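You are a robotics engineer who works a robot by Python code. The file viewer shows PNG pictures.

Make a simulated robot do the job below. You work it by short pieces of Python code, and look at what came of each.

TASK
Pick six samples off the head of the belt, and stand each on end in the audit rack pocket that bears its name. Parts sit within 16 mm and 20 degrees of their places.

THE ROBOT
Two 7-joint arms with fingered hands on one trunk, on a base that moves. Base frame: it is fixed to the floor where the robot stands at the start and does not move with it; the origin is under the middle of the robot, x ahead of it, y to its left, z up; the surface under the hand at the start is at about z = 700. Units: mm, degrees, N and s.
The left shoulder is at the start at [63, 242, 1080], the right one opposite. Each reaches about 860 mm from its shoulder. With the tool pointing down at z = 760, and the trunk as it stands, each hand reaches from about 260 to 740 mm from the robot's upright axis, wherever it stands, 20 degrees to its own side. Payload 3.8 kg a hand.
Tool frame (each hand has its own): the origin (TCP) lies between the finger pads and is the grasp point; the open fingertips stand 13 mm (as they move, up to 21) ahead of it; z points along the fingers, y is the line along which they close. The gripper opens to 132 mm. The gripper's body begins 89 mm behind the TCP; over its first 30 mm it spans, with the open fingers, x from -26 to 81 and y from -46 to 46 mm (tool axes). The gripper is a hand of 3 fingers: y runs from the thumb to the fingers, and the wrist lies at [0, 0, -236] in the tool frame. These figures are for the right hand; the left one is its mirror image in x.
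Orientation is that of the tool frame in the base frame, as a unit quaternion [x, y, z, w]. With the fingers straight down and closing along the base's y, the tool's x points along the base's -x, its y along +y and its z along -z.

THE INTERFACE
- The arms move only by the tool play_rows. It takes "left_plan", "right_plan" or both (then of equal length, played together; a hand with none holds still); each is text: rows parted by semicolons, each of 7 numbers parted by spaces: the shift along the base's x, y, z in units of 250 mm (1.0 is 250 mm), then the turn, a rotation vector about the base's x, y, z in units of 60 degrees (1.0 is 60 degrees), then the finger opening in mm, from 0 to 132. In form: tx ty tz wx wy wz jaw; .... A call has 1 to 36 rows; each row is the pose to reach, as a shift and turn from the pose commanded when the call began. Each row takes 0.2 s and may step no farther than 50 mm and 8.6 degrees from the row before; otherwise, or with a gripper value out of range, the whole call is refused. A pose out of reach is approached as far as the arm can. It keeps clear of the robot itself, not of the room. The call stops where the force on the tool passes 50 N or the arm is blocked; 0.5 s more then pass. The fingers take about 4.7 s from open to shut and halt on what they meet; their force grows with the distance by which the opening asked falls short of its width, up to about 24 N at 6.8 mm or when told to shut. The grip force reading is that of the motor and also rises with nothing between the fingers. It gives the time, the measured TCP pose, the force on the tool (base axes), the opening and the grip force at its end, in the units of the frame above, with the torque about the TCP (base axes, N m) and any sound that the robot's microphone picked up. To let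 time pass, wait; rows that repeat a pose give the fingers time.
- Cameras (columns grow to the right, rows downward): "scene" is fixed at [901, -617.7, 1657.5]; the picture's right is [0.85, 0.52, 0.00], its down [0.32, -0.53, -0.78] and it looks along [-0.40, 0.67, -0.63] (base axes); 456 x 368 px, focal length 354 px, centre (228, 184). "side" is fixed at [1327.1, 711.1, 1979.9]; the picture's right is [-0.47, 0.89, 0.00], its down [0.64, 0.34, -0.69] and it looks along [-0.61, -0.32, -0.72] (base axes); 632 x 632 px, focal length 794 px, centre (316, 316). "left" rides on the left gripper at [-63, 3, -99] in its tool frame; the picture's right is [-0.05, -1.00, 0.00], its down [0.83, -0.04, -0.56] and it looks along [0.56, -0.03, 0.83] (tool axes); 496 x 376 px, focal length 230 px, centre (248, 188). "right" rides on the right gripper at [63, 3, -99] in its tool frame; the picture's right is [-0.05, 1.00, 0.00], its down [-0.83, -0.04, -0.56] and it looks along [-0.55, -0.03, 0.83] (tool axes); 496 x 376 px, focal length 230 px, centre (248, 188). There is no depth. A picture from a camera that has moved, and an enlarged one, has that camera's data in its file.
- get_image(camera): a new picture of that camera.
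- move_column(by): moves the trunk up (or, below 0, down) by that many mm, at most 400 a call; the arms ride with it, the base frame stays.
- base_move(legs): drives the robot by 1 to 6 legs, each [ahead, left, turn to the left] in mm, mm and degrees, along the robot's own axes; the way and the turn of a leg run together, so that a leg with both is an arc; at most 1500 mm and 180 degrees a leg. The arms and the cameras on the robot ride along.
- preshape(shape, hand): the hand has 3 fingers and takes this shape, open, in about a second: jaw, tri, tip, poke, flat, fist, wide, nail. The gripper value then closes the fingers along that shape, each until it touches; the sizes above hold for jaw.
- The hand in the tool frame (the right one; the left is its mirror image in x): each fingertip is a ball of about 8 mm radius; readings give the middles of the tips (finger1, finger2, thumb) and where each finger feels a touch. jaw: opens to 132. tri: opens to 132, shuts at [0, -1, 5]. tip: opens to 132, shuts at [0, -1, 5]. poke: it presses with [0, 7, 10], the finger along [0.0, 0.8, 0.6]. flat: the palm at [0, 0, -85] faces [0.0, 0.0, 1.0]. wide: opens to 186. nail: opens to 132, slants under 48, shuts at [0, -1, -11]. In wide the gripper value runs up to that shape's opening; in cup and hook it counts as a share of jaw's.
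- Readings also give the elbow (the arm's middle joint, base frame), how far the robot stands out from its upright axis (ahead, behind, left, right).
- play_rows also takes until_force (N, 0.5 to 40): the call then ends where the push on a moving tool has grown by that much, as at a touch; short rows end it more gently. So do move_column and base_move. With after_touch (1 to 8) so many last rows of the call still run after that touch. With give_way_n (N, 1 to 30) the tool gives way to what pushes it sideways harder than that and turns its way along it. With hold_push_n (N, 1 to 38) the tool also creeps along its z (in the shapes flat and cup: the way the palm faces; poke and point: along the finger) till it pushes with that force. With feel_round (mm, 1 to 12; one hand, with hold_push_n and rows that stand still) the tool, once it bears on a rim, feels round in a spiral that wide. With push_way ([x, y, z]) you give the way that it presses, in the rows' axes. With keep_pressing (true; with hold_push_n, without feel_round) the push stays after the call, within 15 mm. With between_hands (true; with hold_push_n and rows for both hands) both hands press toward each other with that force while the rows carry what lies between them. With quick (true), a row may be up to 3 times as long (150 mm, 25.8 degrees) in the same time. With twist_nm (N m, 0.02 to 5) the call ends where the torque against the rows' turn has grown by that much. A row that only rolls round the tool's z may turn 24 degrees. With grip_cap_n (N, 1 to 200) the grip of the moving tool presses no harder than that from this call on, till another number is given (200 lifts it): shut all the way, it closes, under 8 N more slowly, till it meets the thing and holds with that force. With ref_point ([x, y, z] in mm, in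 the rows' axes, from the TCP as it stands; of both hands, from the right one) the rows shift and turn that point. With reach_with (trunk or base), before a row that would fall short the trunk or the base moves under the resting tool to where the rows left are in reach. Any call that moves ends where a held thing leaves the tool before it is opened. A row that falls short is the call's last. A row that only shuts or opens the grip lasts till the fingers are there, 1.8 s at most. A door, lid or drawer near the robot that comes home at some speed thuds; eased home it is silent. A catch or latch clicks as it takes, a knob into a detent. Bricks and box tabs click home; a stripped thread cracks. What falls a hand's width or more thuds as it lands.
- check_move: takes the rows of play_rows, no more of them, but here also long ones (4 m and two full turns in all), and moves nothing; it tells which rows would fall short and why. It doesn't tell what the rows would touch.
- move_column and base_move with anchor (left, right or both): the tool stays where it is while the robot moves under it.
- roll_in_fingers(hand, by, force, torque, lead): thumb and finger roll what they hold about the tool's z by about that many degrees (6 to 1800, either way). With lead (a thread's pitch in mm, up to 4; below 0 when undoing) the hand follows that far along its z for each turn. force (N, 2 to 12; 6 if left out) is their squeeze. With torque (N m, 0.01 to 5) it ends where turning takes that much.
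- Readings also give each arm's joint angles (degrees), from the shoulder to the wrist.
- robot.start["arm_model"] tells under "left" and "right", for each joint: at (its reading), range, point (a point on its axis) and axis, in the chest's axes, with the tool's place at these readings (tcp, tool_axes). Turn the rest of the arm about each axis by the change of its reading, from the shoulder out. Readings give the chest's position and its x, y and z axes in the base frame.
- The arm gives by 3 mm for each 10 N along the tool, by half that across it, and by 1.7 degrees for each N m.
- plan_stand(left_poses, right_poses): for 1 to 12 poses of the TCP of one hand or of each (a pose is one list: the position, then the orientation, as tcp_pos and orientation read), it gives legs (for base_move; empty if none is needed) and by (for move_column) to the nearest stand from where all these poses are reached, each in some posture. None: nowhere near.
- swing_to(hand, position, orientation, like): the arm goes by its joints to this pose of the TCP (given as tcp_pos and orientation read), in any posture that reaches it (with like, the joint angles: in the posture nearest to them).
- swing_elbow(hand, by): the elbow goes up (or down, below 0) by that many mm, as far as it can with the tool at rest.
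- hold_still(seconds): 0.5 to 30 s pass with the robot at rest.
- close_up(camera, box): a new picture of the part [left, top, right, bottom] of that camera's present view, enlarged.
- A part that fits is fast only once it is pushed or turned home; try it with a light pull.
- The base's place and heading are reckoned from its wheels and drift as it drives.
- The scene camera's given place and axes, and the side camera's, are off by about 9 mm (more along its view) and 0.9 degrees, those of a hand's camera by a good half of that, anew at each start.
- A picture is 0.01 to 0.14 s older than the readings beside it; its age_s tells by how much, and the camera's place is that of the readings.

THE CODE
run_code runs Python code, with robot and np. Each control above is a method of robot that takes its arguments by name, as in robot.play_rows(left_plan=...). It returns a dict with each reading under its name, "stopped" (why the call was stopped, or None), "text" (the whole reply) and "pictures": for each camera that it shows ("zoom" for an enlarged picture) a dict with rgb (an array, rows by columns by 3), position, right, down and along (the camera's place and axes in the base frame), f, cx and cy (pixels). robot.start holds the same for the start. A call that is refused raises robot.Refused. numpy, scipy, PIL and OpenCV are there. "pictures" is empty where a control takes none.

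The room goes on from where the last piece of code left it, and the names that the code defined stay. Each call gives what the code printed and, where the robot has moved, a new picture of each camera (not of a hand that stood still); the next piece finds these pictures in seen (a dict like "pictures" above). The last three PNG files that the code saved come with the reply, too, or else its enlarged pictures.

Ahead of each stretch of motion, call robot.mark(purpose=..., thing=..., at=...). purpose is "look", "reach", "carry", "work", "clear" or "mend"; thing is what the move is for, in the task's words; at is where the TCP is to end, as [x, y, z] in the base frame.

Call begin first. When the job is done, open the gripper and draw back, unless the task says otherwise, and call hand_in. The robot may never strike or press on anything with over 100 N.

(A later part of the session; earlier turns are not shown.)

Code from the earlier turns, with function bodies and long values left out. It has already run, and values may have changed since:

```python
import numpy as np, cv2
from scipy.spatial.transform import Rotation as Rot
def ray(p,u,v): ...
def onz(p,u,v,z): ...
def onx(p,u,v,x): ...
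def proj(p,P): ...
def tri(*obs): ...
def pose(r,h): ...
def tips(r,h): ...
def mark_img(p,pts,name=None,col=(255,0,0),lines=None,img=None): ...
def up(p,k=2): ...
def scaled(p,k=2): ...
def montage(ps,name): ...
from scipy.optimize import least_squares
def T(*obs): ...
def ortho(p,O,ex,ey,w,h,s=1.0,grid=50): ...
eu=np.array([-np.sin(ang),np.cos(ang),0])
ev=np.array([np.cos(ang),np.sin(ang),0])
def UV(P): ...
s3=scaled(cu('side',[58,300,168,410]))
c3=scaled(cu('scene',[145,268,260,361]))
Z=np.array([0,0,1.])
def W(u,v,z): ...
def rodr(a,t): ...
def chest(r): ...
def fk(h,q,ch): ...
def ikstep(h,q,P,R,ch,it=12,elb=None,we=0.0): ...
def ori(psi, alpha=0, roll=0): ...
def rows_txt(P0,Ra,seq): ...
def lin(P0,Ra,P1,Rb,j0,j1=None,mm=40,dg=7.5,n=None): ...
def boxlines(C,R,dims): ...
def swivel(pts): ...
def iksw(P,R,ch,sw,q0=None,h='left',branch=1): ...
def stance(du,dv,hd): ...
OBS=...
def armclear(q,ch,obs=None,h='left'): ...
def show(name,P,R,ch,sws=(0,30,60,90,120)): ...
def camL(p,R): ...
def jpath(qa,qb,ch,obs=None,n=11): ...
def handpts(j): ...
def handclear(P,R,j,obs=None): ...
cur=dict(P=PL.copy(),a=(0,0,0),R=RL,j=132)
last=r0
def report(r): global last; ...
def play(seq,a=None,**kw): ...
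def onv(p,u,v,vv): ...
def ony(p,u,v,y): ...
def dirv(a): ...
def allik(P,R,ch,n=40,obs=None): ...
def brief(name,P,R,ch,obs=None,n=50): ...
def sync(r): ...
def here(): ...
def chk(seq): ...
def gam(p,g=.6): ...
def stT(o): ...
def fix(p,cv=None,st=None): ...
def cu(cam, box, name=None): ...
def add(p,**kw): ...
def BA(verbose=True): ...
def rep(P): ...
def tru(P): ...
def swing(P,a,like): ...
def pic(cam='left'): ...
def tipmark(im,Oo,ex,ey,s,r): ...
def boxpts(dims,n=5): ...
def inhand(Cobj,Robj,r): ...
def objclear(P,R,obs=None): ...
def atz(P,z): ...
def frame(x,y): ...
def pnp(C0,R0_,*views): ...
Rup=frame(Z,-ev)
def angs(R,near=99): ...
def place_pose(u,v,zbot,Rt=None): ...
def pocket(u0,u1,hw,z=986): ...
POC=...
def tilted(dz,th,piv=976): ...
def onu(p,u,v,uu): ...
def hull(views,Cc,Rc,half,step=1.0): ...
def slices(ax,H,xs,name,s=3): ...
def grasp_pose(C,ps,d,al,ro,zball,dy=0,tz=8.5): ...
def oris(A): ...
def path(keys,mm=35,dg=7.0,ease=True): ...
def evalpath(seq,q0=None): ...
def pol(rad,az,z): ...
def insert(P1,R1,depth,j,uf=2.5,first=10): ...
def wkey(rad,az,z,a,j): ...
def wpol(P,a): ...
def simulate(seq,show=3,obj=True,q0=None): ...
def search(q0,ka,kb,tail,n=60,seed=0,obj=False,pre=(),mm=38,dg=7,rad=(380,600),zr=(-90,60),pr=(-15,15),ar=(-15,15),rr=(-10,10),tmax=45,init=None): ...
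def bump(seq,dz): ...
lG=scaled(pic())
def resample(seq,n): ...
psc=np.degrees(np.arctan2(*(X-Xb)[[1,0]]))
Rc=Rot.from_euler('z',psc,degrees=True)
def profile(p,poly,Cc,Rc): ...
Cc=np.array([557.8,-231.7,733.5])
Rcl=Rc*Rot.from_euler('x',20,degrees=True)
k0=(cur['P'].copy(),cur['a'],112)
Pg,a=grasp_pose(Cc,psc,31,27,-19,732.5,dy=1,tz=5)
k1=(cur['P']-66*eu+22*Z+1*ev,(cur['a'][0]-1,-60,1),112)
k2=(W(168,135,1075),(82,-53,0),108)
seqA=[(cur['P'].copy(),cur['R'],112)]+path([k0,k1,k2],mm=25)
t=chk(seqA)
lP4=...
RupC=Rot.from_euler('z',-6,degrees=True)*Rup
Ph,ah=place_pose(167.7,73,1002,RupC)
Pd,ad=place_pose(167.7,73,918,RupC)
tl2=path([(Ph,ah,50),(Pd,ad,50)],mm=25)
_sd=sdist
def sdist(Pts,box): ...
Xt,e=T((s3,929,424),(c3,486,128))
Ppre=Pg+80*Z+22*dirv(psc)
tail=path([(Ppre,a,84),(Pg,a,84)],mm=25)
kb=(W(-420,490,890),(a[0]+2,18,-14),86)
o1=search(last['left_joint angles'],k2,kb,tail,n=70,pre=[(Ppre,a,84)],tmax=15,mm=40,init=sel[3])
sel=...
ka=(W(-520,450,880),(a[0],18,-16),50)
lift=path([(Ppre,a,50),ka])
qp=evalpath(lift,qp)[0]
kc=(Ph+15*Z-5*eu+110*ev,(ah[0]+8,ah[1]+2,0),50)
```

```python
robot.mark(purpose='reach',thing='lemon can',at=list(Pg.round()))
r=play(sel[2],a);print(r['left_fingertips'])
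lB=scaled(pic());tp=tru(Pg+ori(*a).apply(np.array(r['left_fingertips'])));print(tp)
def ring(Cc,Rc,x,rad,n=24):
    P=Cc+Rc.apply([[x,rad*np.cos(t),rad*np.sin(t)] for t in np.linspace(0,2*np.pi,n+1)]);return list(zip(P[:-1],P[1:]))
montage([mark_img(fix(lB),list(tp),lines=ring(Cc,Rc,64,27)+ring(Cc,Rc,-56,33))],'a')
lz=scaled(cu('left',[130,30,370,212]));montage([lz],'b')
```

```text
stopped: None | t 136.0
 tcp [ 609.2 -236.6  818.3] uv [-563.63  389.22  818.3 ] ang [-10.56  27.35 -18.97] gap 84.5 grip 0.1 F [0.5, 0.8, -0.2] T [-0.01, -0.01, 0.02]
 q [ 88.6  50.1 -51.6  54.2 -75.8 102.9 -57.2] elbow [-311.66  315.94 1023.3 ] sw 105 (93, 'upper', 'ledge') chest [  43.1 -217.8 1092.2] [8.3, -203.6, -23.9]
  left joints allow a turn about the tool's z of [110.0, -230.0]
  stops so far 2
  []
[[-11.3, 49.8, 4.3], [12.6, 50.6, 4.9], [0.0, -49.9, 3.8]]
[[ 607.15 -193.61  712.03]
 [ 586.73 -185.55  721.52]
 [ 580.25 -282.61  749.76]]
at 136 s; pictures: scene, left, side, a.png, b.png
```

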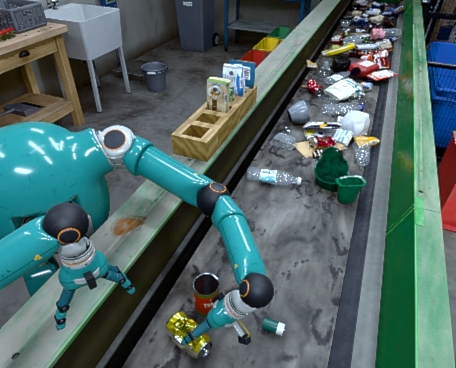

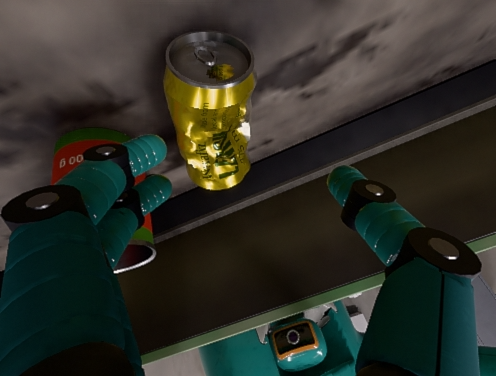

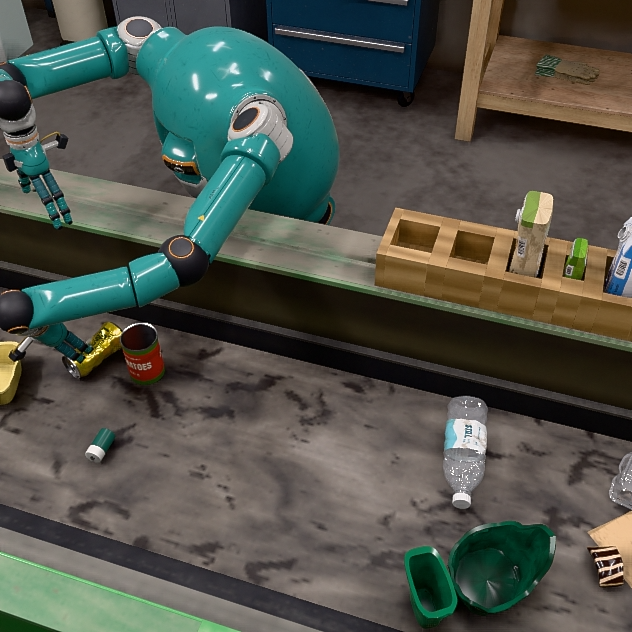

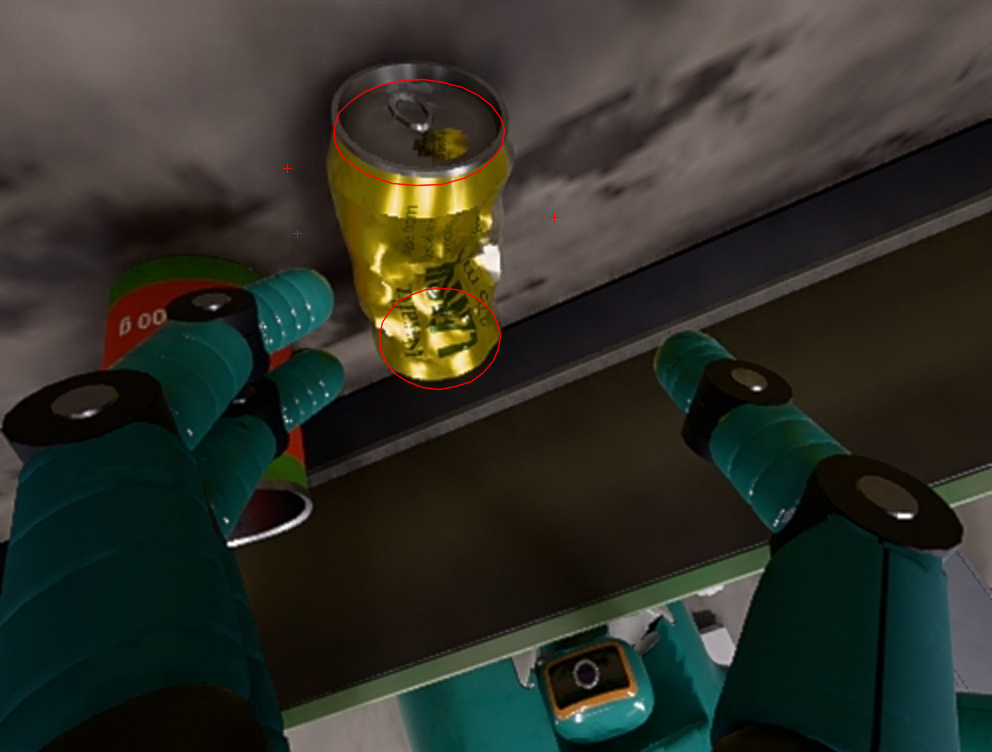

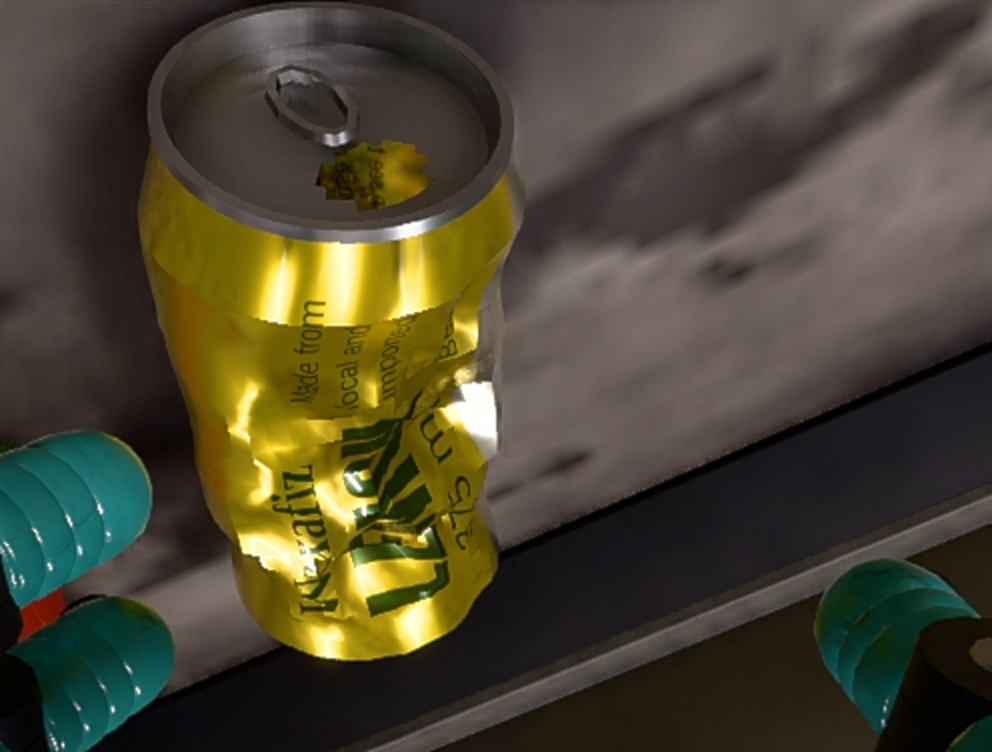

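```python
Cc2=Cc+3*dirv(psc);Cc2[2]=732.3
Pg,a=grasp_pose(Cc2,psc,31,27,-19,733,dy=1.2,tz=5)
seq=path([here(),(Pg+32*Z+3*dirv(psc)+3*dirv(psc+90),a,84),(Pg,a,81)],mm=17);t=chk(seq);print(t,evalpath(seq))
if 'every row' in t:
    r=play(seq,a)
    if not r['stopped'] and abs(r['left_ft_force'][2])<6:
        P0=cur['P']-1.8*Z
        r=play([(P0,cur['R'],50)]*2,grip_cap_n=10);print(r['left_fingertips'],tru(tips(r,'left')));rG=r
        lG=scaled(pic())
        if all(t is not None for t in r.get('left_touch',[None])):
            robot.mark(purpose='carry',thing='lemon can',at=list(Pd.round()))
            r=play([(P0+z*Z+z*.2*dirv(psc),cur['R'],48) for z in (4,12,25,42,62,78)])
    lH=scaled(pic());montage([lG,lH],'a');sH=cu('side',[30,285,150,405]);cH=scaled(cu('scene',[150,275,250,356]));montage([sH,cH],'b')
```

```text
every row is in reach (array([ 81.39,  48.02, -53.03,  55.05, -78.35,  95.26, -60.28]), np.float64(0.0), 60, 2)
stopped: None | t 137.7
 tcp [ 592.3 -231.1  737. ] uv [-555.55  373.39  737.  ] ang [-10.56  27.35 -18.97] gap 81.3 grip 0.0 F [-0.3, 0.1, 0.7] T [0.0, 0.02, -0.05]
 q [ 81.6  48.  -53.1  54.5 -78.2  95.7 -60.6] elbow [-308.82  303.12  985.7 ] sw 103 (59, 'wrist', 'tin') chest [  43.  -217.6 1092.2] [8.3, -203.6, -23.9]
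  left joints allow a turn about the tool's z of [110.0, -230.0]
  stops so far 2
  []
stopped: None | t 138.6
 tcp [ 593.  -231.1  735.6] uv [-555.66  374.08  735.6 ] ang [-10.56  27.35 -18.97] gap 58.4 grip 10.0 F [0.0, 0.1, 0.8] T [0.0, 0.02, 0.01]
 q [ 81.5  47.8 -53.2  54.2 -78.3  95.5 -60.9] elbow [-306.09  301.83  985.3 ] sw 103 (59, 'wrist', 'tin') chest [  43.  -217.7 1092.2] [8.3, -203.6, -23.9]
  left_touch [[-11.3, 28.9, 4.3], [12.2, 30.6, 3.8], [-3.0, -31.6, 5.1]]
  left joints allow a turn about the tool's z of [110.0, -230.0]
  stops so far 2
  []
[[-11.9, 36.4, 4.9], [11.7, 36.4, 4.5], [-0.5, -39.6, 3.9]] [[ 608.54 -204.86  714.48]
 [ 588.79 -197.45  725.07]
 [ 586.15 -271.76  744.98]]
stopped: None | t 140.2
 tcp [ 608.1 -234.8  812.6] uv [-561.68  388.42  812.6 ] ang [-10.46  27.26 -18.94] gap 50.5 grip 9.3 F [-0.4, 0.7, -0.2] T [-0.07, 0.01, 0.01]
 q [ 87.9  50.3 -51.7  54.8 -75.9 102.2 -57.2] elbow [-311.09  312.99 1022.3 ] sw 104 (92, 'upper', 'ledge') chest [  43.  -217.7 1092.2] [8.3, -203.6, -23.9]
  left_touch [[-12.1, 27.1, 5.8], [11.3, 25.1, 5.8], [-0.4, -28.6, 5.6]]
  left joints allow a turn about the tool's z of [110.0, -230.0]
  stops so far 2
  []
at 140 s; pictures: scene, left, side, a.png, b.png
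```

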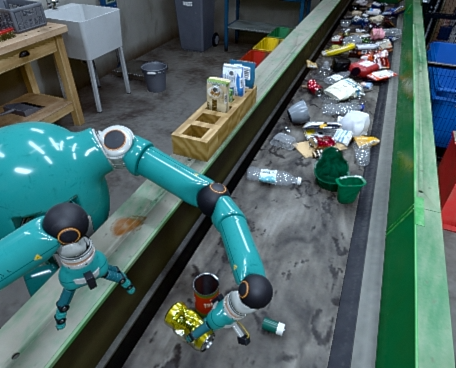

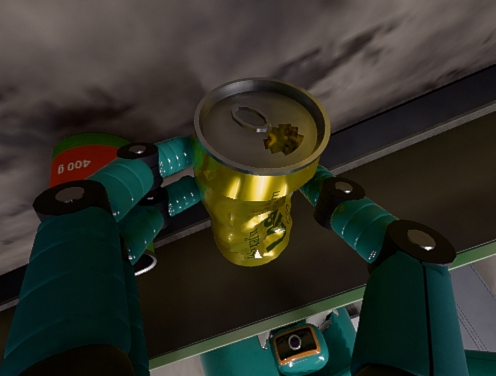

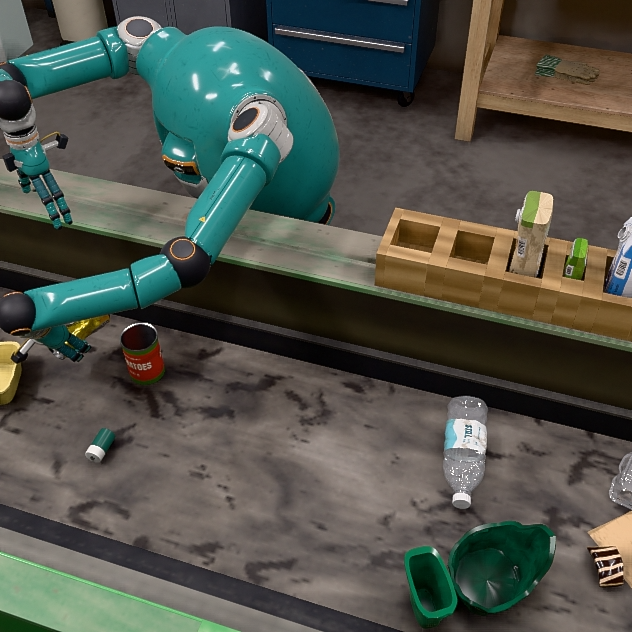

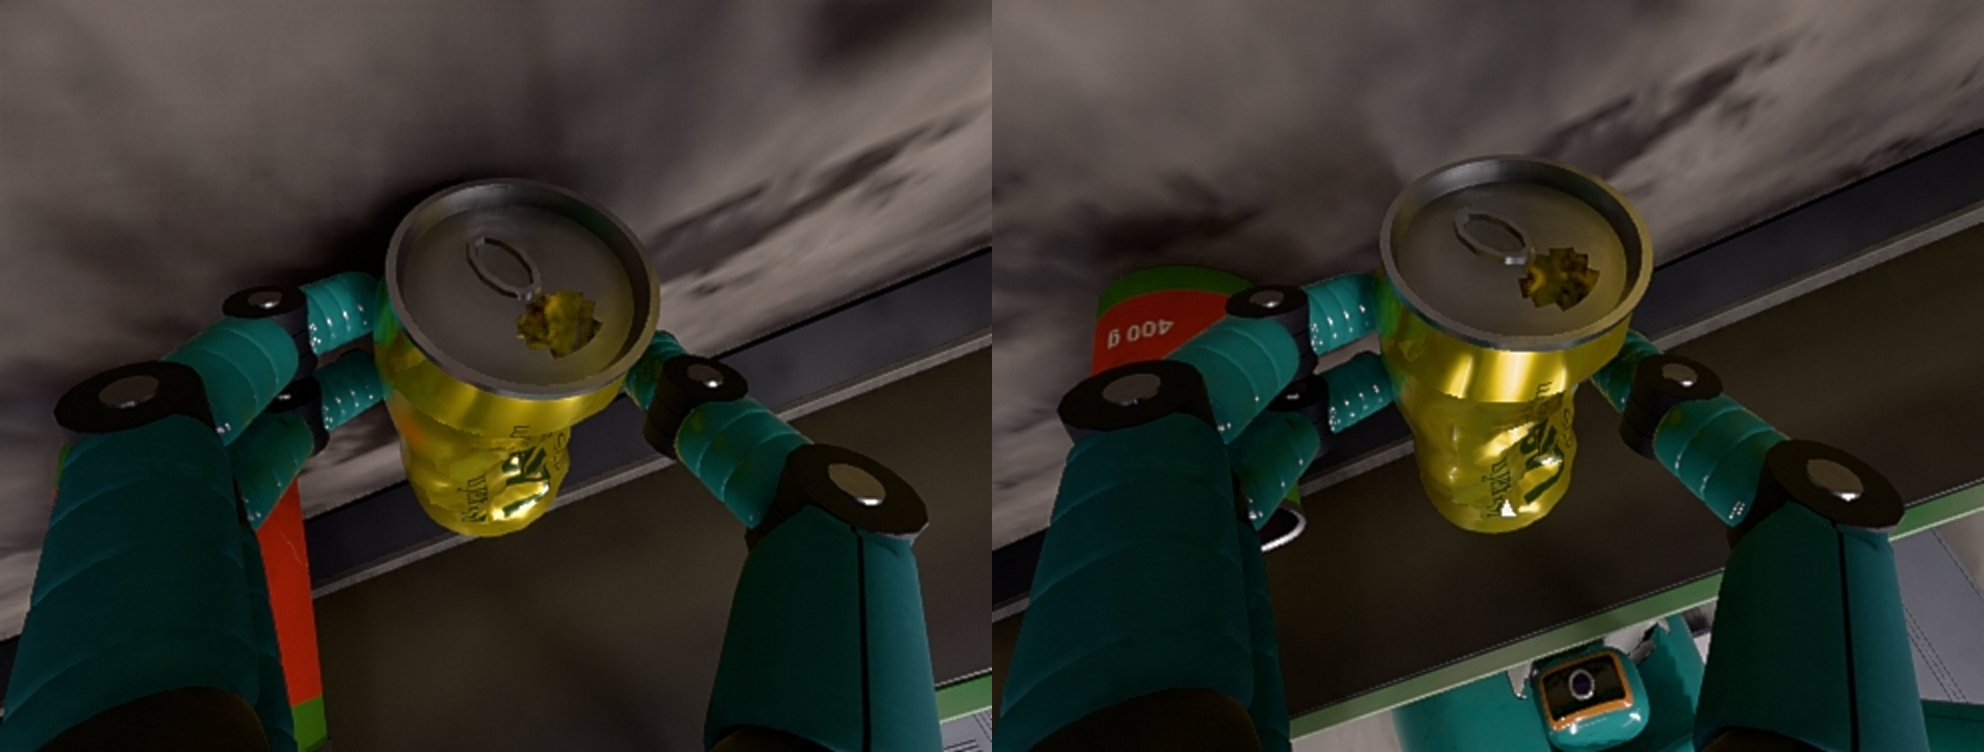

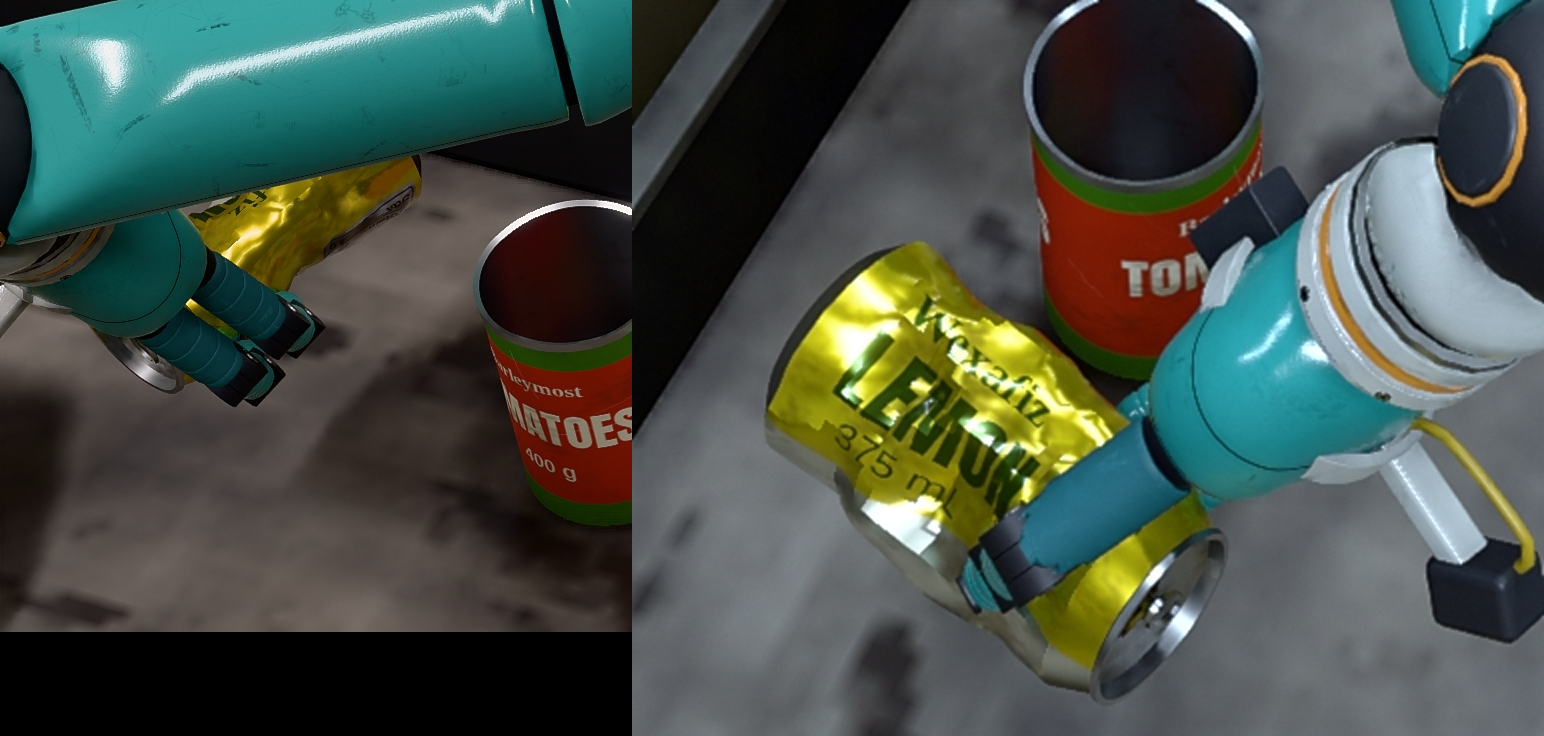

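```python
P0=cur['P'].copy();lH0=lH
r=play([(P0+z*Z+z*.1*dirv(psc),cur['R'],34) for z in (5,16,32,48,62,70)])
lH=scaled(pic());montage([gam(lH0,.7),gam(lH,.7)],'a')
lz2=gam(scaled(cu('left',[150,60,400,280])),.7);cH=scaled(cu('scene',[150,265,250,346]));rH=scaled(cu('right',[330,80,496,280]))
montage([lz2],'b');montage([cH,rH],'c')
```

```text
stopped: None | t 141.9
 tcp [ 614.  -235.9  879.7] uv [-563.69  394.07  879.7 ] ang [-10.72  27.22 -18.88] gap 50.5 grip 9.9 F [-0.3, 0.5, -0.8] T [-0.01, 0.01, -0.01]
 q [ 93.7  52.3 -50.4  54.7 -73.6 108.1 -54.1] elbow [-316.5   319.02 1055.1 ] sw 106 (111, 'upper', 'ledge') chest [  43.1 -217.7 1092.2] [8.3, -203.6, -23.9]
  left_touch [[-12.5, 28.1, 4.9], [11.5, 26.8, 5.2], [-1.2, -27.6, 4.9]]
  left joints allow a turn about the tool's z of [120.0, -230.0]
  stops so far 2
  []
at 142 s; pictures: scene, left, side, a.png, b.png, c.png
```

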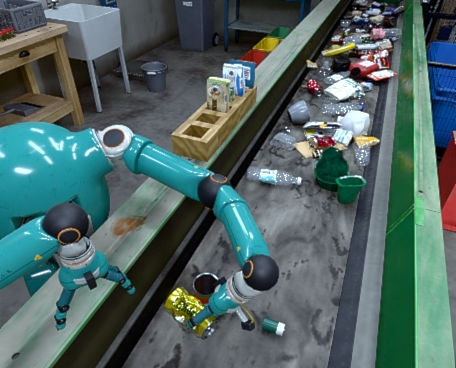

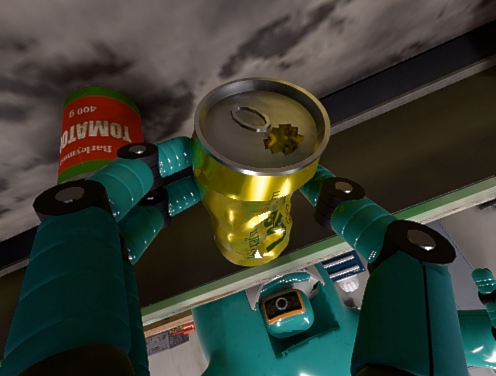

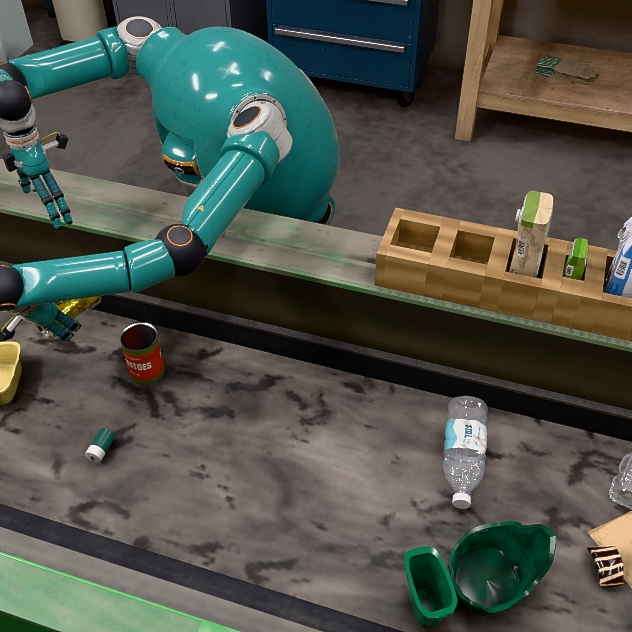

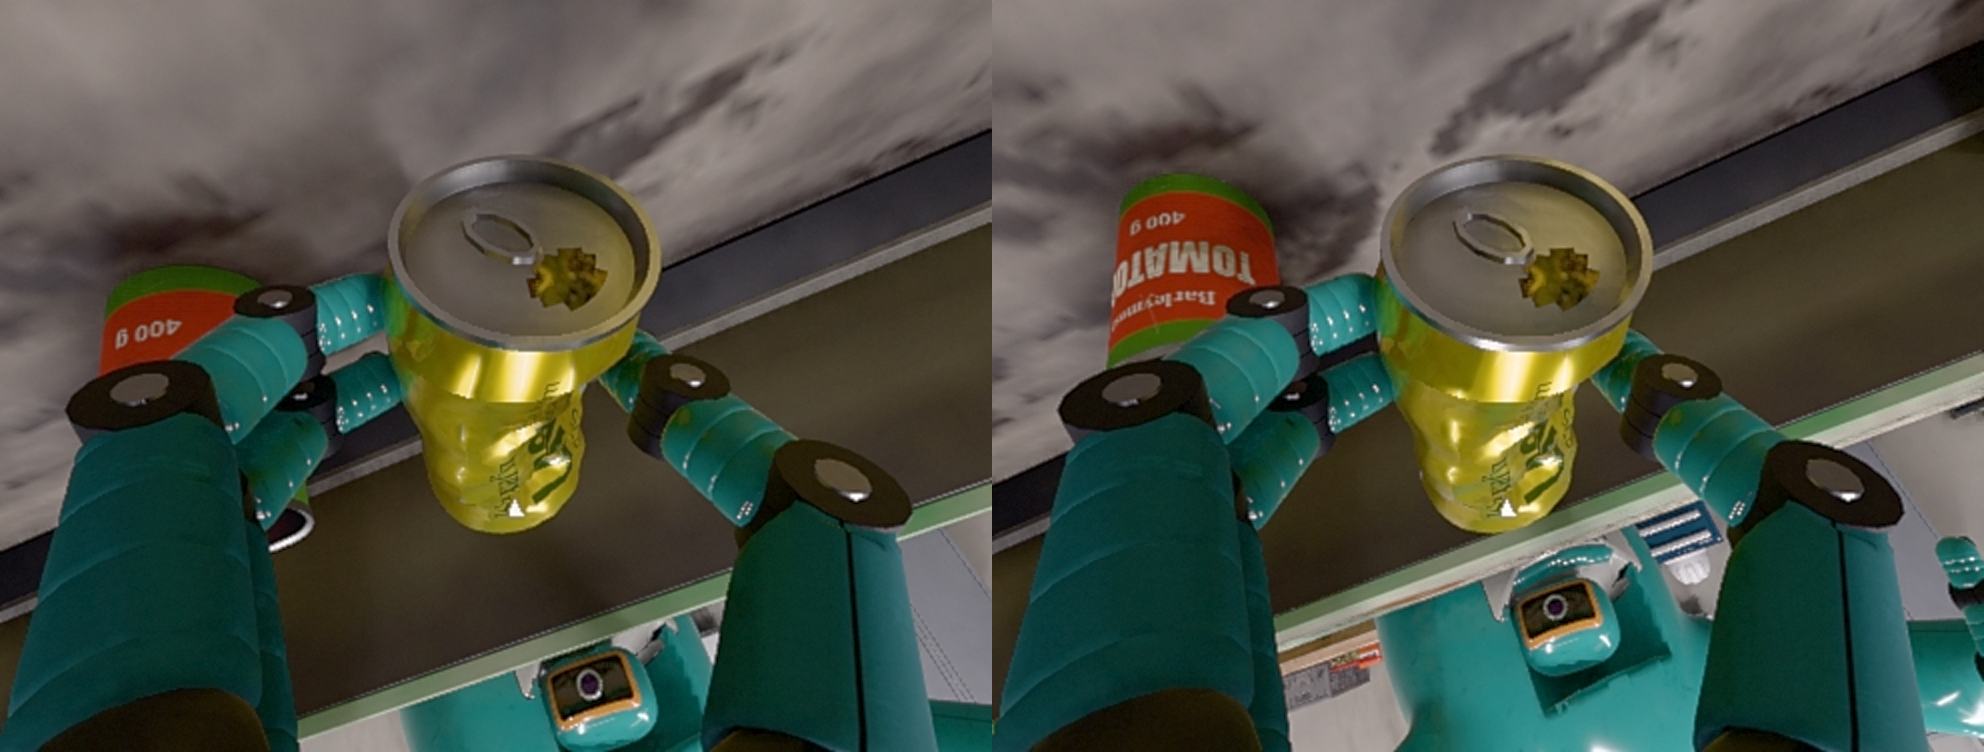

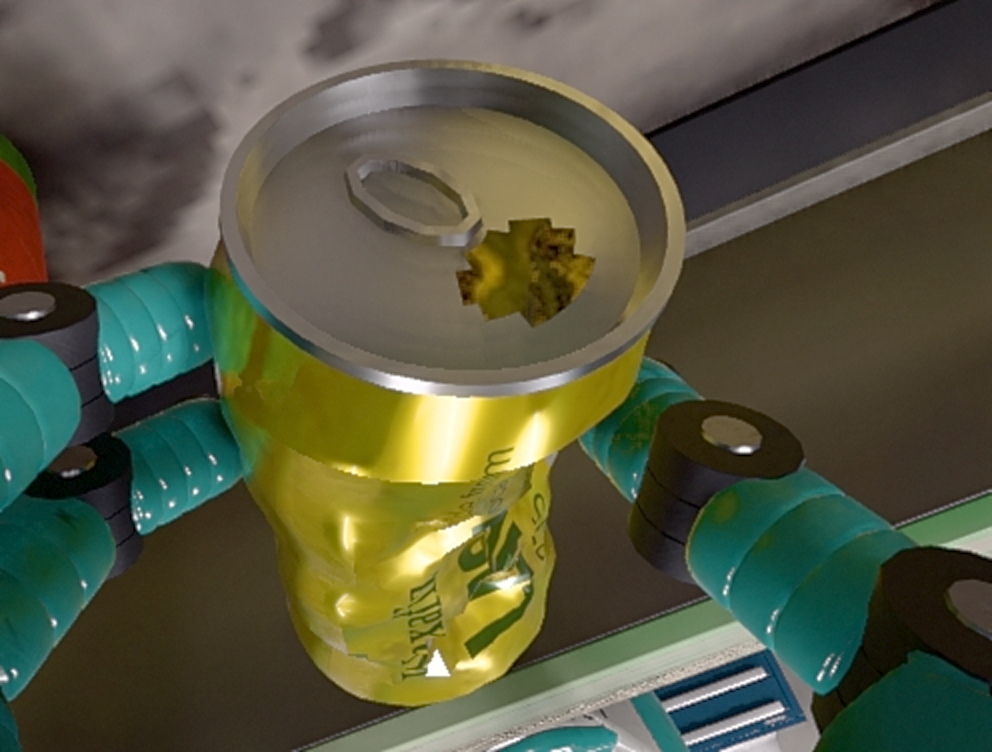

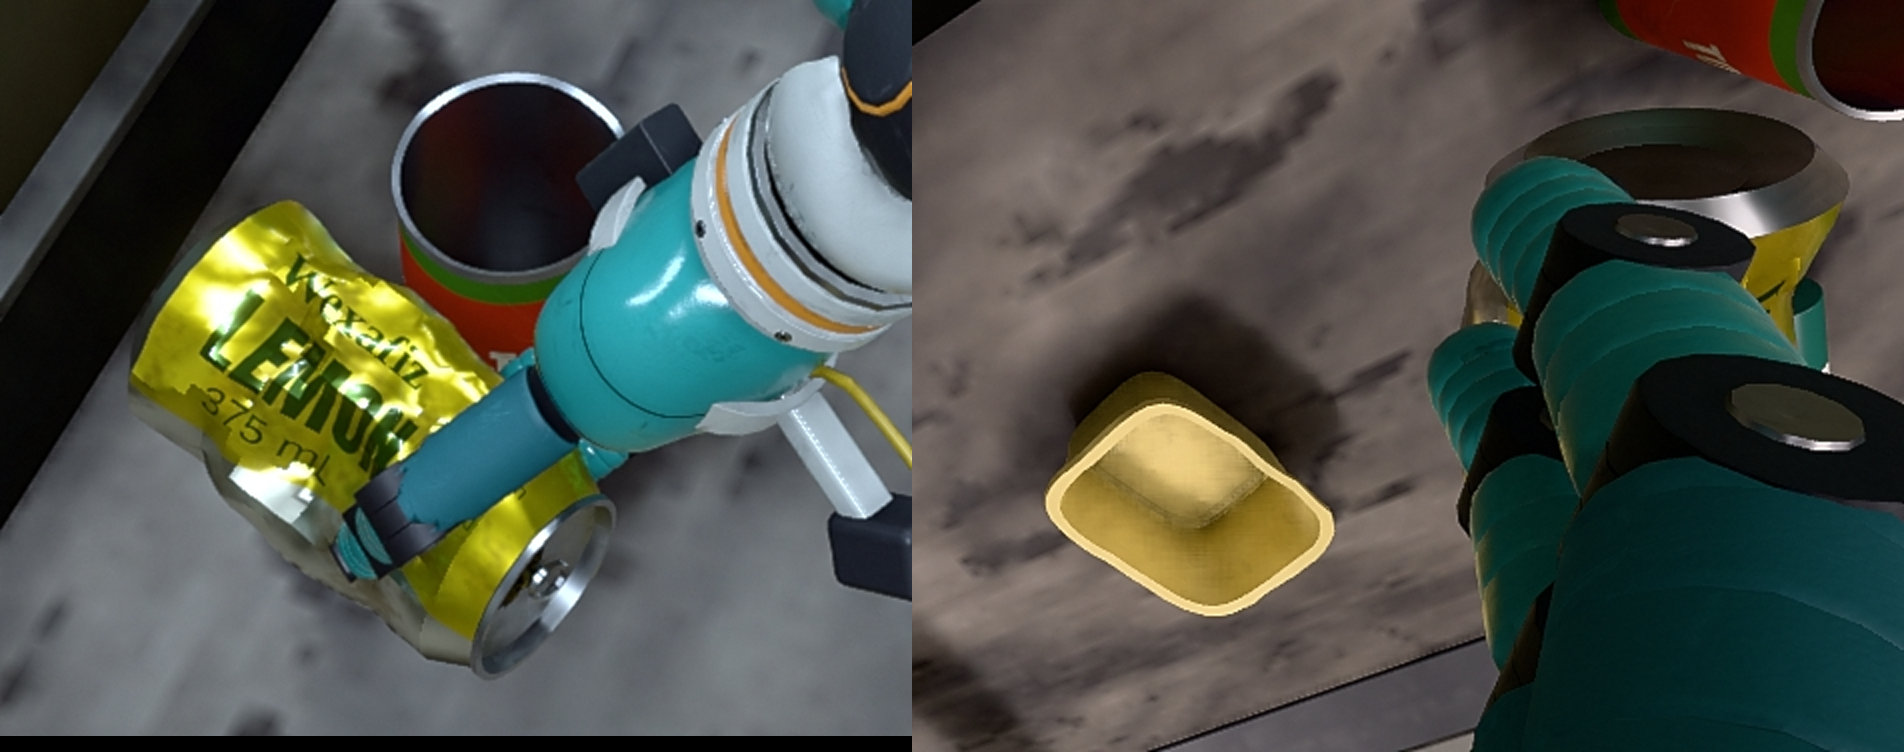

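```python
def fitcan(p,rim,tab,sil,C0,R0_,rr=None,extra=None):
    q=fix(p)
    def unpack(x): return C0+x[:3],R0_*Rot.from_rotvec([0,x[3]/100,x[4]/100])
    def onplane(u,v,Cn,Rn,xx,qq=q):
        o,d=ray(qq,u,v);o=Rn.inv().apply(o-Cn);d=Rn.inv().apply(d);return (o+d*(xx-o[0])/d[0])[1:]
    def res(x):
        Cn,Rn=unpack(x)
        return [np.linalg.norm(onplane(u,v,Cn,Rn,64))-rr for u,v in rim]+[np.linalg.norm(onplane(u,v,Cn,Rn,-56))-33.3 for u,v in sil]
    s=least_squares(res,np.zeros(5));Cn,Rn=unpack(s.x);d=onplane(*tab[1],Cn,Rn,61)-onplane(*tab[0],Cn,Rn,61)
    print('rms',np.sqrt(np.mean(s.fun**2)).round(2),Cn,Rn.as_euler('ZYX',degrees=True),'tab',np.degrees(np.arctan2(d[1],d[0])));return Cn,Rn,np.degrees(np.arctan2(d[1],d[0]))
rim0=[(147,100),(165,55),(230,15),(320,1),(420,20),(490,65),(515,130),(495,190),(430,232),(350,243),(260,228),(175,175)];sil0=[(236,595),(270,638),(345,661),(420,652),(470,615),(498,565)]
rim1=[(219,215),(245,135),(320,78),(430,59),(550,80),(650,145),(686,225),(665,300),(580,375),(470,397),(370,382),(280,332),(232,270)];sil1=[(288,605),(310,660),(360,697),(415,708),(480,688),(530,645),(548,600)]
for rr in (27,28,29):
    A=fitcan(lz,rim0,((280,68),(343,143)),sil0,Cc,Rc,rr)
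    B=fitcan(lz2,rim1,((352,162),(478,236)),sil1,Cc+[25,-5,145],Rc,rr)
A=fitcan(lz,rim0,((280,68),(343,143)),sil0,Cc,Rc,28);B=fitcan(lz2,rim1,((352,162),(478,236)),sil1,Cc+[25,-5,145],Rc,28)
print('rim by two cameras',T((lz2,452,222),(cH,544,586)),B[0]+B[1].apply([64,0,0]))
print('foot by right cam',onz(fix(rH),758,154,(B[0]+B[1].apply([-64,0,0]))[2]),B[0]+B[1].apply([-64,0,0]))
```

```text
rms 0.72 [ 565.12 -232.48  734.93] [-11.67  -2.74   0.02] tab 106.22322014826463
rms 0.39 [ 587.07 -241.76  875.59] [-9.48  1.92  0.02] tab 123.72920389437984
rms 0.82 [ 563.31 -232.44  733.23] [-11.86  -1.74   0.02] tab 105.652007771688
rms 0.4 [ 585.2  -241.91  874.66] [-9.8   2.73  0.02] tab 123.28203464093909
rms 0.97 [ 561.64 -232.41  731.63] [-12.04  -0.8    0.01] tab 105.09904983837407
rms 0.46 [ 583.41 -242.06  873.77] [-10.13   3.52   0.02] tab 122.83246144303997
rms 0.82 [ 563.31 -232.44  733.23] [-11.86  -1.74   0.02] tab 105.652007771688
rms 0.4 [ 585.2  -241.91  874.66] [-9.8   2.73  0.02] tab 123.28203464093909
rim by two cameras (array([ 643.08, -251.92,  871.54]), [1.2, 1.2]) [ 648.19 -252.8   871.61]
foot by right cam [ 522.54 -230.92  877.71] [ 522.21 -231.03  877.71]
at 142 s; pictures: none, as the robot has not moved
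```

```python
B=fitcan(lz2,rim1,((352,162),(478,236)),sil1,Cc+[25,-5,145],Rc,28.8)
c_,R_=inhand(B[0],B[1]*Rot.from_euler('x',42.6,degrees=True),r);held=dict(c=c_,R=R_,dims=np.array([130,72,64]));print(c_)
Ph,ah=place_pose(167.7,73,1003);Pd,ad=place_pose(167.7,73,919);tl2=path([(Ph,ah,34),(Pd,ad,34)],mm=25);print(UV(Ph),np.round(ah),UV(Pd),handclear(Ph,ori(*ah),52),handclear(Pd,ori(*ah),52,{'o':OBS['oat']}),handclear(Pd,ori(*ah),76,{'o':OBS['oat']}),handclear(Pd,ori(*ah),52,{'o':OBS['rack']}))
kc=(Ph+15*Z-25*eu+105*ev,(ah[0]+8,ah[1]+2,ah[2]),34)
o2=search(last['left_joint angles'],here(),kc,tl2,n=260,obj=True,pre=[(Ph,ah,34)],mm=38,dg=7,tmax=40,rad=(450,610),zr=(-70,50),pr=(-20,30),ar=(-20,30),rr=(-15,15))
sel=None
for o in o2[:30]:
    if o[1][2]<48 or len(o[2])>36: continue
    t=chk(o[2])
    if 'every row' in t and all('every row' in chk(bump(o[2],dz)) for dz in (10,-8)): sel=o;break
print(t,sel and (sel[0],sel[1]))
if sel: simulate(sel[2]+tl2,2)
```

```text
rms 0.45 [ 583.76 -242.03  873.94] [-10.06   3.36   0.02] tab 122.92251552260173
[23.45 -6.74 21.49]
[ 170.78   59.47 1098.4 ] [ 38. -66.   2.] [ 170.78   59.47 1014.4 ] (19, 'oat') (19, 'o') (8, 'o') (6, 'o')
0 ok of 260
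every row is in reach None
at 142 s; pictures: none, as the robot has not moved
```

```python
print(cur['a'],wpol(*here()[:2]),wpol(*kc[:2]),wpol(Ph,ah))
keys=[here(),wkey(585,15,1100,(-5,-5,-15),34),wkey(560,48,1130,(45,-20,-8),34),kc,(Ph,ah,34)]
seq=path(keys,mm=38,dg=7);print(len(seq));simulate(seq+tl2,2)
```

```text
(np.float64(-10.671041629154695), 27, -19) [ 605.66  -26.86 1082.23] [ 280.5    86.2  1217.81] [ 344.69  107.89 1195.36]
35
0 [-550.  406.  882.] [-11.  25. -19.] [ 93  54 -50  56 -74 108 -55] 0 el [-302.  321. 1057.] (112, 'upper', 'ledge') (87, 'tin') (58, 'tin')
2 [-488.  447.  878.] [-10.  19. -19.] [ 89  63 -48  59 -76 105 -61] 0 el [-250.  321. 1063.] (115, 'upper', 'ledge') (82, 'tin') (9, 'tin')
4 [-422.  481.  876.] [-10.  13. -18.] [ 84  72 -46  62 -76 101 -67] 0 el [-199.  312. 1070.] (118, 'upper', 'ledge') (108, 'tin') (16, 'tin')
6 [-352.  508.  874.] [ -9.   7. -17.] [ 77  80 -44  63 -75  96 -73] 0 el [-151.  296. 1081.] (122, 'upper', 'ledge') (138, 'tin') (53, 'tin')
8 [-280.  528.  873.] [ -8.   2. -16.] [ 70  88 -41  63 -72  90 -80] 0 el [-111.  275. 1095.] (124, 'upper', 'ledge') (152, 'belt') (87, 'belt')
10 [-207.  543.  873.] [ -6.  -3. -15.] [ 61  95 -40  60 -67  84 -88] 0 el [ -82.  254. 1110.] (115, 'upper', 'rack') (152, 'belt') (81, 'belt')
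12 [-133.  551.  874.] [ -2.  -7. -14.] [ 52 100 -39  55 -60  78 -96] 0 el [ -63.  237. 1125.] (109, 'upper', 'rack') (152, 'belt') (78, 'belt')
14 [-58. 546. 877.] [  6.  -9. -13.] [  39  106  -40   51  -46   71 -100] 0 el [ -49.  218. 1148.] (114, 'upper', 'rack') (155, 'belt') (78, 'belt')
16 [ 15. 532. 882.] [ 17. -11. -12.] [  26  112  -47   49  -27   64 -103] 0 el [ -46.  205. 1173.] (119, 'upper', 'ledge') (160, 'belt') (81, 'belt')
18 [ 86. 509. 889.] [ 29. -13. -11.] [  19  116  -60   48   -7   59 -105] 0 el [ -47.  197. 1190.] (119, 'upper', 'ledge') (116, 'bottle') (87, 'belt')
20 [150. 473. 899.] [ 41. -16. -10.] [  17  121  -75   52   11   54 -108] 0 el [ -50.  189. 1211.] (119, 'upper', 'ledge') (103, 'bottle') (54, 'bottle')
22 [177. 412. 924.] [ 45. -23.  -7.] [  22  133  -91   74   27   39 -121] 0 el [ -73.  162. 1273.] (119, 'upper', 'ledge') (127, 'bottle') (43, 'bottle')
24 [168. 357. 974.] [ 45. -34.  -4.] [   3  147  -94   97   72   38 -160] 0 el [-148.  173. 1318.] (121, 'upper', 'ledge') (125, 'rack') (88, 'bottle')
26 [ 157.  306. 1027.] [ 45. -45.  -2.] [ -60  147  -89  109  118   91 -172] 20 el [-185.  273. 1183.] (103, 'wrist', 'rack') (99, 'rack') (108, 'ledge')
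28 [ 147.  251. 1076.] [ 46. -55.   0.] [ -66  147  -97  121  124  103 -172] 23 el [-183.  276. 1171.] (99, 'wrist', 'oat') (94, 'oat') (63, 'rack')
30 [ 143.  185. 1111.] [ 46. -63.   2.] [ -66  144 -104  129  126  109 -172] 42 el [-171.  271. 1177.] (109, 'wrist', 'oat') (72, 'oat') (30, 'rack')
32 [ 156.  112. 1110.] [ 43. -65.   2.] [ -66  133 -106  127  126  115 -172] 76 el [-113.  245. 1187.] (92, 'wrist', 'oat') (42, 'oat') (27, 'rack')
34 [ 171.   59. 1098.] [ 38. -66.   2.] [ -66  125 -104  122  126  115 -172] 109 el [ -74.  219. 1192.] (64, 'wrist', 'oat') (26, 'oat') (16, 'rack')
36 [ 171.   59. 1067.] [ 38. -66.   2.] [ -66  124 -100  121  125  115 -172] 119 el [ -68.  215. 1190.] (49, 'wrist', 'oat') (26, 'oat') (-16, 'rack')
38 [ 171.   59. 1025.] [ 38. -66.   2.] [ -66  122  -96  120  124  115 -172] 133 el [ -59.  208. 1189.] (34, 'wrist', 'oat') (16, 'rack') (-30, 'rack')
39 [ 171.   59. 1014.] [ 38. -66.   2.] [ -66  121  -94  119  124  115 -172] 138 el [ -56.  206. 1189.] (31, 'wrist', 'oat') (6, 'rack') (-36, 'rack')
at 142 s; pictures: none, as the robot has not moved
```

```python
kc=(W(160,200,1105),(60,-61,0),34);kd=(Ph+10*Z-14*eu+45*ev,(ah[0]+7,ah[1],ah[2]),34)
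init=np.array([[586.0, -1.0, -10.0, -13.0, -2.0, -16.0], [584.0, -5.0, -47.0, 20.0, 36.0, -10.0]])
o2=search(last['left_joint angles'],here(),kc,tl2,n=240,obj=True,pre=[kd,(Ph,ah,34)],mm=38,dg=7,tmax=40,init=init)
sel=None
for o in o2[:30]:
    if o[1][2]<48 or len(o[2])>36: continue
    t=chk(o[2])
    if 'every row' in t and all('every row' in chk(bump(o[2],dz)) for dz in (10,-8)): sel=o;break
print(t,sel and (sel[0],sel[1]))
if sel: simulate(sel[2]+tl2,2)
```

```text
0 ok of 240
every row is in reach None
at 142 s; pictures: none, as the robot has not moved
```

```python
ch=chest(last)
for nm,P,aa in (('kc',)+kc[:2],('kd',)+kd[:2],('hover',Ph,ah),('down',Pd,ah)):
    for sw in (100,112,125):
        q,e=iksw(P,ori(*aa),ch,sw,np.array([-50,10,100,125]));print(nm,sw,q.round(),round(e),armclear(q,ch))
wa,wb=wpol(*here()[:2]),wpol(*kc[:2]);keys=[here()]
for t,xx in zip((.36,.68),init):
    w=wa+(wb-wa)*t;keys.append(wkey(xx[0],w[1]+xx[1],w[2]+xx[2],np.array(cur['a'])+(np.array(kc[1])-cur['a'])*t+xx[3:],34))
simulate(path(keys+[kc,kd,(Ph,ah,34)],mm=38,dg=7)+tl2,2)
```

```text
kc 100 [ -64.   28.  100.  133. -122.   72.  -31.] 0 (100, 'wrist', 'oat')
kc 112 [ -53.   30.  104.  133. -124.   82.  -37.] 0 (100, 'wrist', 'oat')
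kc 125 [ -42.   33.  108.  133. -127.   92.  -45.] 0 (79, 'fore', 'rack')
kd 100 [-66.   1.  98. 132. -94.  45. -73.] 8 (86, 'wrist', 'oat')
kd 112 [-59.   2. 104. 132. -95.  53. -74.] 0 (87, 'wrist', 'oat')
kd 125 [-49.   6. 114. 131. -98.  65. -76.] 0 (87, 'wrist', 'oat')
hover 100 [ -66.   -5.   96.  123.  -71.   45. -104.] 10 (67, 'wrist', 'oat')
hover 112 [ -60.   -4.  102.  122.  -75.   51. -101.] 0 (69, 'wrist', 'oat')
hover 125 [-49.  -1. 113. 122. -81.  63. -98.] 0 (69, 'wrist', 'oat')
down 100 [ -63.   -9.   83.  125.  -75.   36. -111.] 0 (23, 'wrist', 'rack')
down 112 [ -52.   -9.   95.  125.  -82.   47. -107.] 0 (23, 'wrist', 'rack')
down 125 [ -40.   -7.  107.  125.  -87.   59. -106.] 0 (23, 'wrist', 'rack')
0 [-553.  409.  886.] [-11.  24. -20.] [ 93  55 -49  56 -74 107 -55] 0 el [-300.  321. 1058.] (113, 'upper', 'ledge') (92, 'tin') (62, 'tin')
2 [-504.  463.  896.] [-10.  14. -23.] [ 89  64 -46  60 -75 100 -61] 0 el [-244.  320. 1067.] (117, 'upper', 'ledge') (106, 'tin') (40, 'tin')
4 [-447.  510.  905.] [ -7.   4. -26.] [ 83  73 -41  62 -74  93 -65] 0 el [-190.  310. 1074.] (120, 'upper', 'ledge') (141, 'tin') (61, 'tin')
6 [-384.  548.  912.] [ -4.  -3. -27.] [ 76  81 -37  62 -72  86 -69] 0 el [-144.  293. 1083.] (123, 'upper', 'ledge') (186, 'belt') (103, 'tin')
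8 [-313.  571.  915.] [  1.  -7. -28.] [ 68  87 -34  59 -67  82 -74] 0 el [-111.  275. 1094.] (124, 'upper', 'ledge') (188, 'belt') (128, 'belt')
10 [-239.  576.  914.] [ 10.  -6. -27.] [ 60  93 -33  56 -62  80 -75] 0 el [ -84.  256. 1108.] (116, 'upper', 'rack') (188, 'belt') (127, 'belt')
12 [-166.  568.  911.] [ 23.  -3. -25.] [ 48 101 -32  57 -53  75 -71] 0 el [ -59.  231. 1134.] (112, 'upper', 'rack') (186, 'belt') (124, 'belt')
14 [-98. 552. 907.] [ 38.  -1. -22.] [ 35 109 -35  56 -40  69 -68] 0 el [ -49.  212. 1165.] (119, 'upper', 'ledge') (184, 'belt') (121, 'belt')
16 [-31. 528. 904.] [ 51.   2. -19.] [ 26 115 -44  54 -24  67 -67] 0 el [ -51.  202. 1190.] (119, 'upper', 'ledge') (181, 'belt') (119, 'belt')
18 [ 29. 485. 906.] [ 58.   2. -15.] [ 22 122 -59  56  -8  65 -73] 0 el [ -57.  191. 1219.] (119, 'upper', 'ledge') (158, 'bottle') (119, 'belt')
20 [ 68. 434. 942.] [ 59.  -8. -11.] [ 24 138 -75  76   2  50 -81] 0 el [ -90.  156. 1293.] (119, 'upper', 'ledge') (168, 'bottle') (144, 'belt')
22 [ 96. 386. 988.] [ 59. -22.  -8.] [ 92 147 -91  92 -77  61 -34] 17 el [   7.   26. 1235.] (131, 'upper', 'ledge') (177, 'rack') (146, 'bottle')
24 [ 119.  338. 1032.] [ 60. -35.  -5.] [ 92 147 -88  97 -90  64 -18] 81 el [   7.   26. 1236.] (131, 'upper', 'ledge') (140, 'rack') (135, 'rack')
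26 [ 140.  283. 1074.] [ 60. -48.  -3.] [ 122  147  -91  104 -110   90  -12] 153 el [  32.   31. 1154.] (98, 'upper', 'rack') (118, 'rack') (90, 'rack')
28 [ 157.  217. 1103.] [ 60. -59.  -0.] [ 122  147  -87  114 -110   99   -5] 225 el [  32.   31. 1157.] (100, 'upper', 'rack') (78, 'oat') (38, 'rack')
30 [ 157.  145. 1108.] [ 53. -65.   1.] [ 129  147  -77  101 -133  115  -42] 209 el [  34.   34. 1142.] (89, 'upper', 'rack') (44, 'oat') (25, 'rack')
32 [ 164.   76. 1104.] [ 40. -66.   2.] [ 170  147  -11   86 -156  115 -143] 159 el [  23.   66. 1044.] (-5, 'upper', 'rack') (33, 'oat') (21, 'rack')
34 [ 171.   59. 1088.] [ 38. -66.   2.] [ 170  147   -4   83 -160  115 -153] 160 el [  23.   63. 1041.] (-8, 'upper', 'rack') (26, 'oat') (6, 'rack')
36 [ 171.   59. 1046.] [ 38. -66.   2.] [ 170  147    5   76 -164  115 -163] 166 el [  23.   60. 1038.] (-14, 'wrist', 'oat') (26, 'oat') (-36, 'rack')
38 [ 171.   59. 1014.] [ 38. -66.   2.] [ 170  147   11   72 -164  115 -168] 172 el [  22.   58. 1035.] (-14, 'upper', 'rack') (6, 'rack') (-36, 'rack')
at 142 s; pictures: none, as the robot has not moved
```

```python
ka=(W(-470,480,910),(-10,14,-14),34);lift=path([here(),ka],mm=38,ease=False);qk=evalpath(lift)[0];print([objclear(P,R) for P,R,j in lift])
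o2=search(qk,ka,kc,tl2,n=300,obj=True,pre=[kd,(Ph,ah,34)],mm=40,dg=7,tmax=50,rad=(570,622),zr=(-70,10),pr=(-25,25),ar=(-10,25),rr=(5,35))
```

```text
[(55, 'tin'), (40, 'tin'), (32, 'tin'), (36, 'tin')]
0 ok of 300
at 142 s; pictures: none, as the robot has not moved
```

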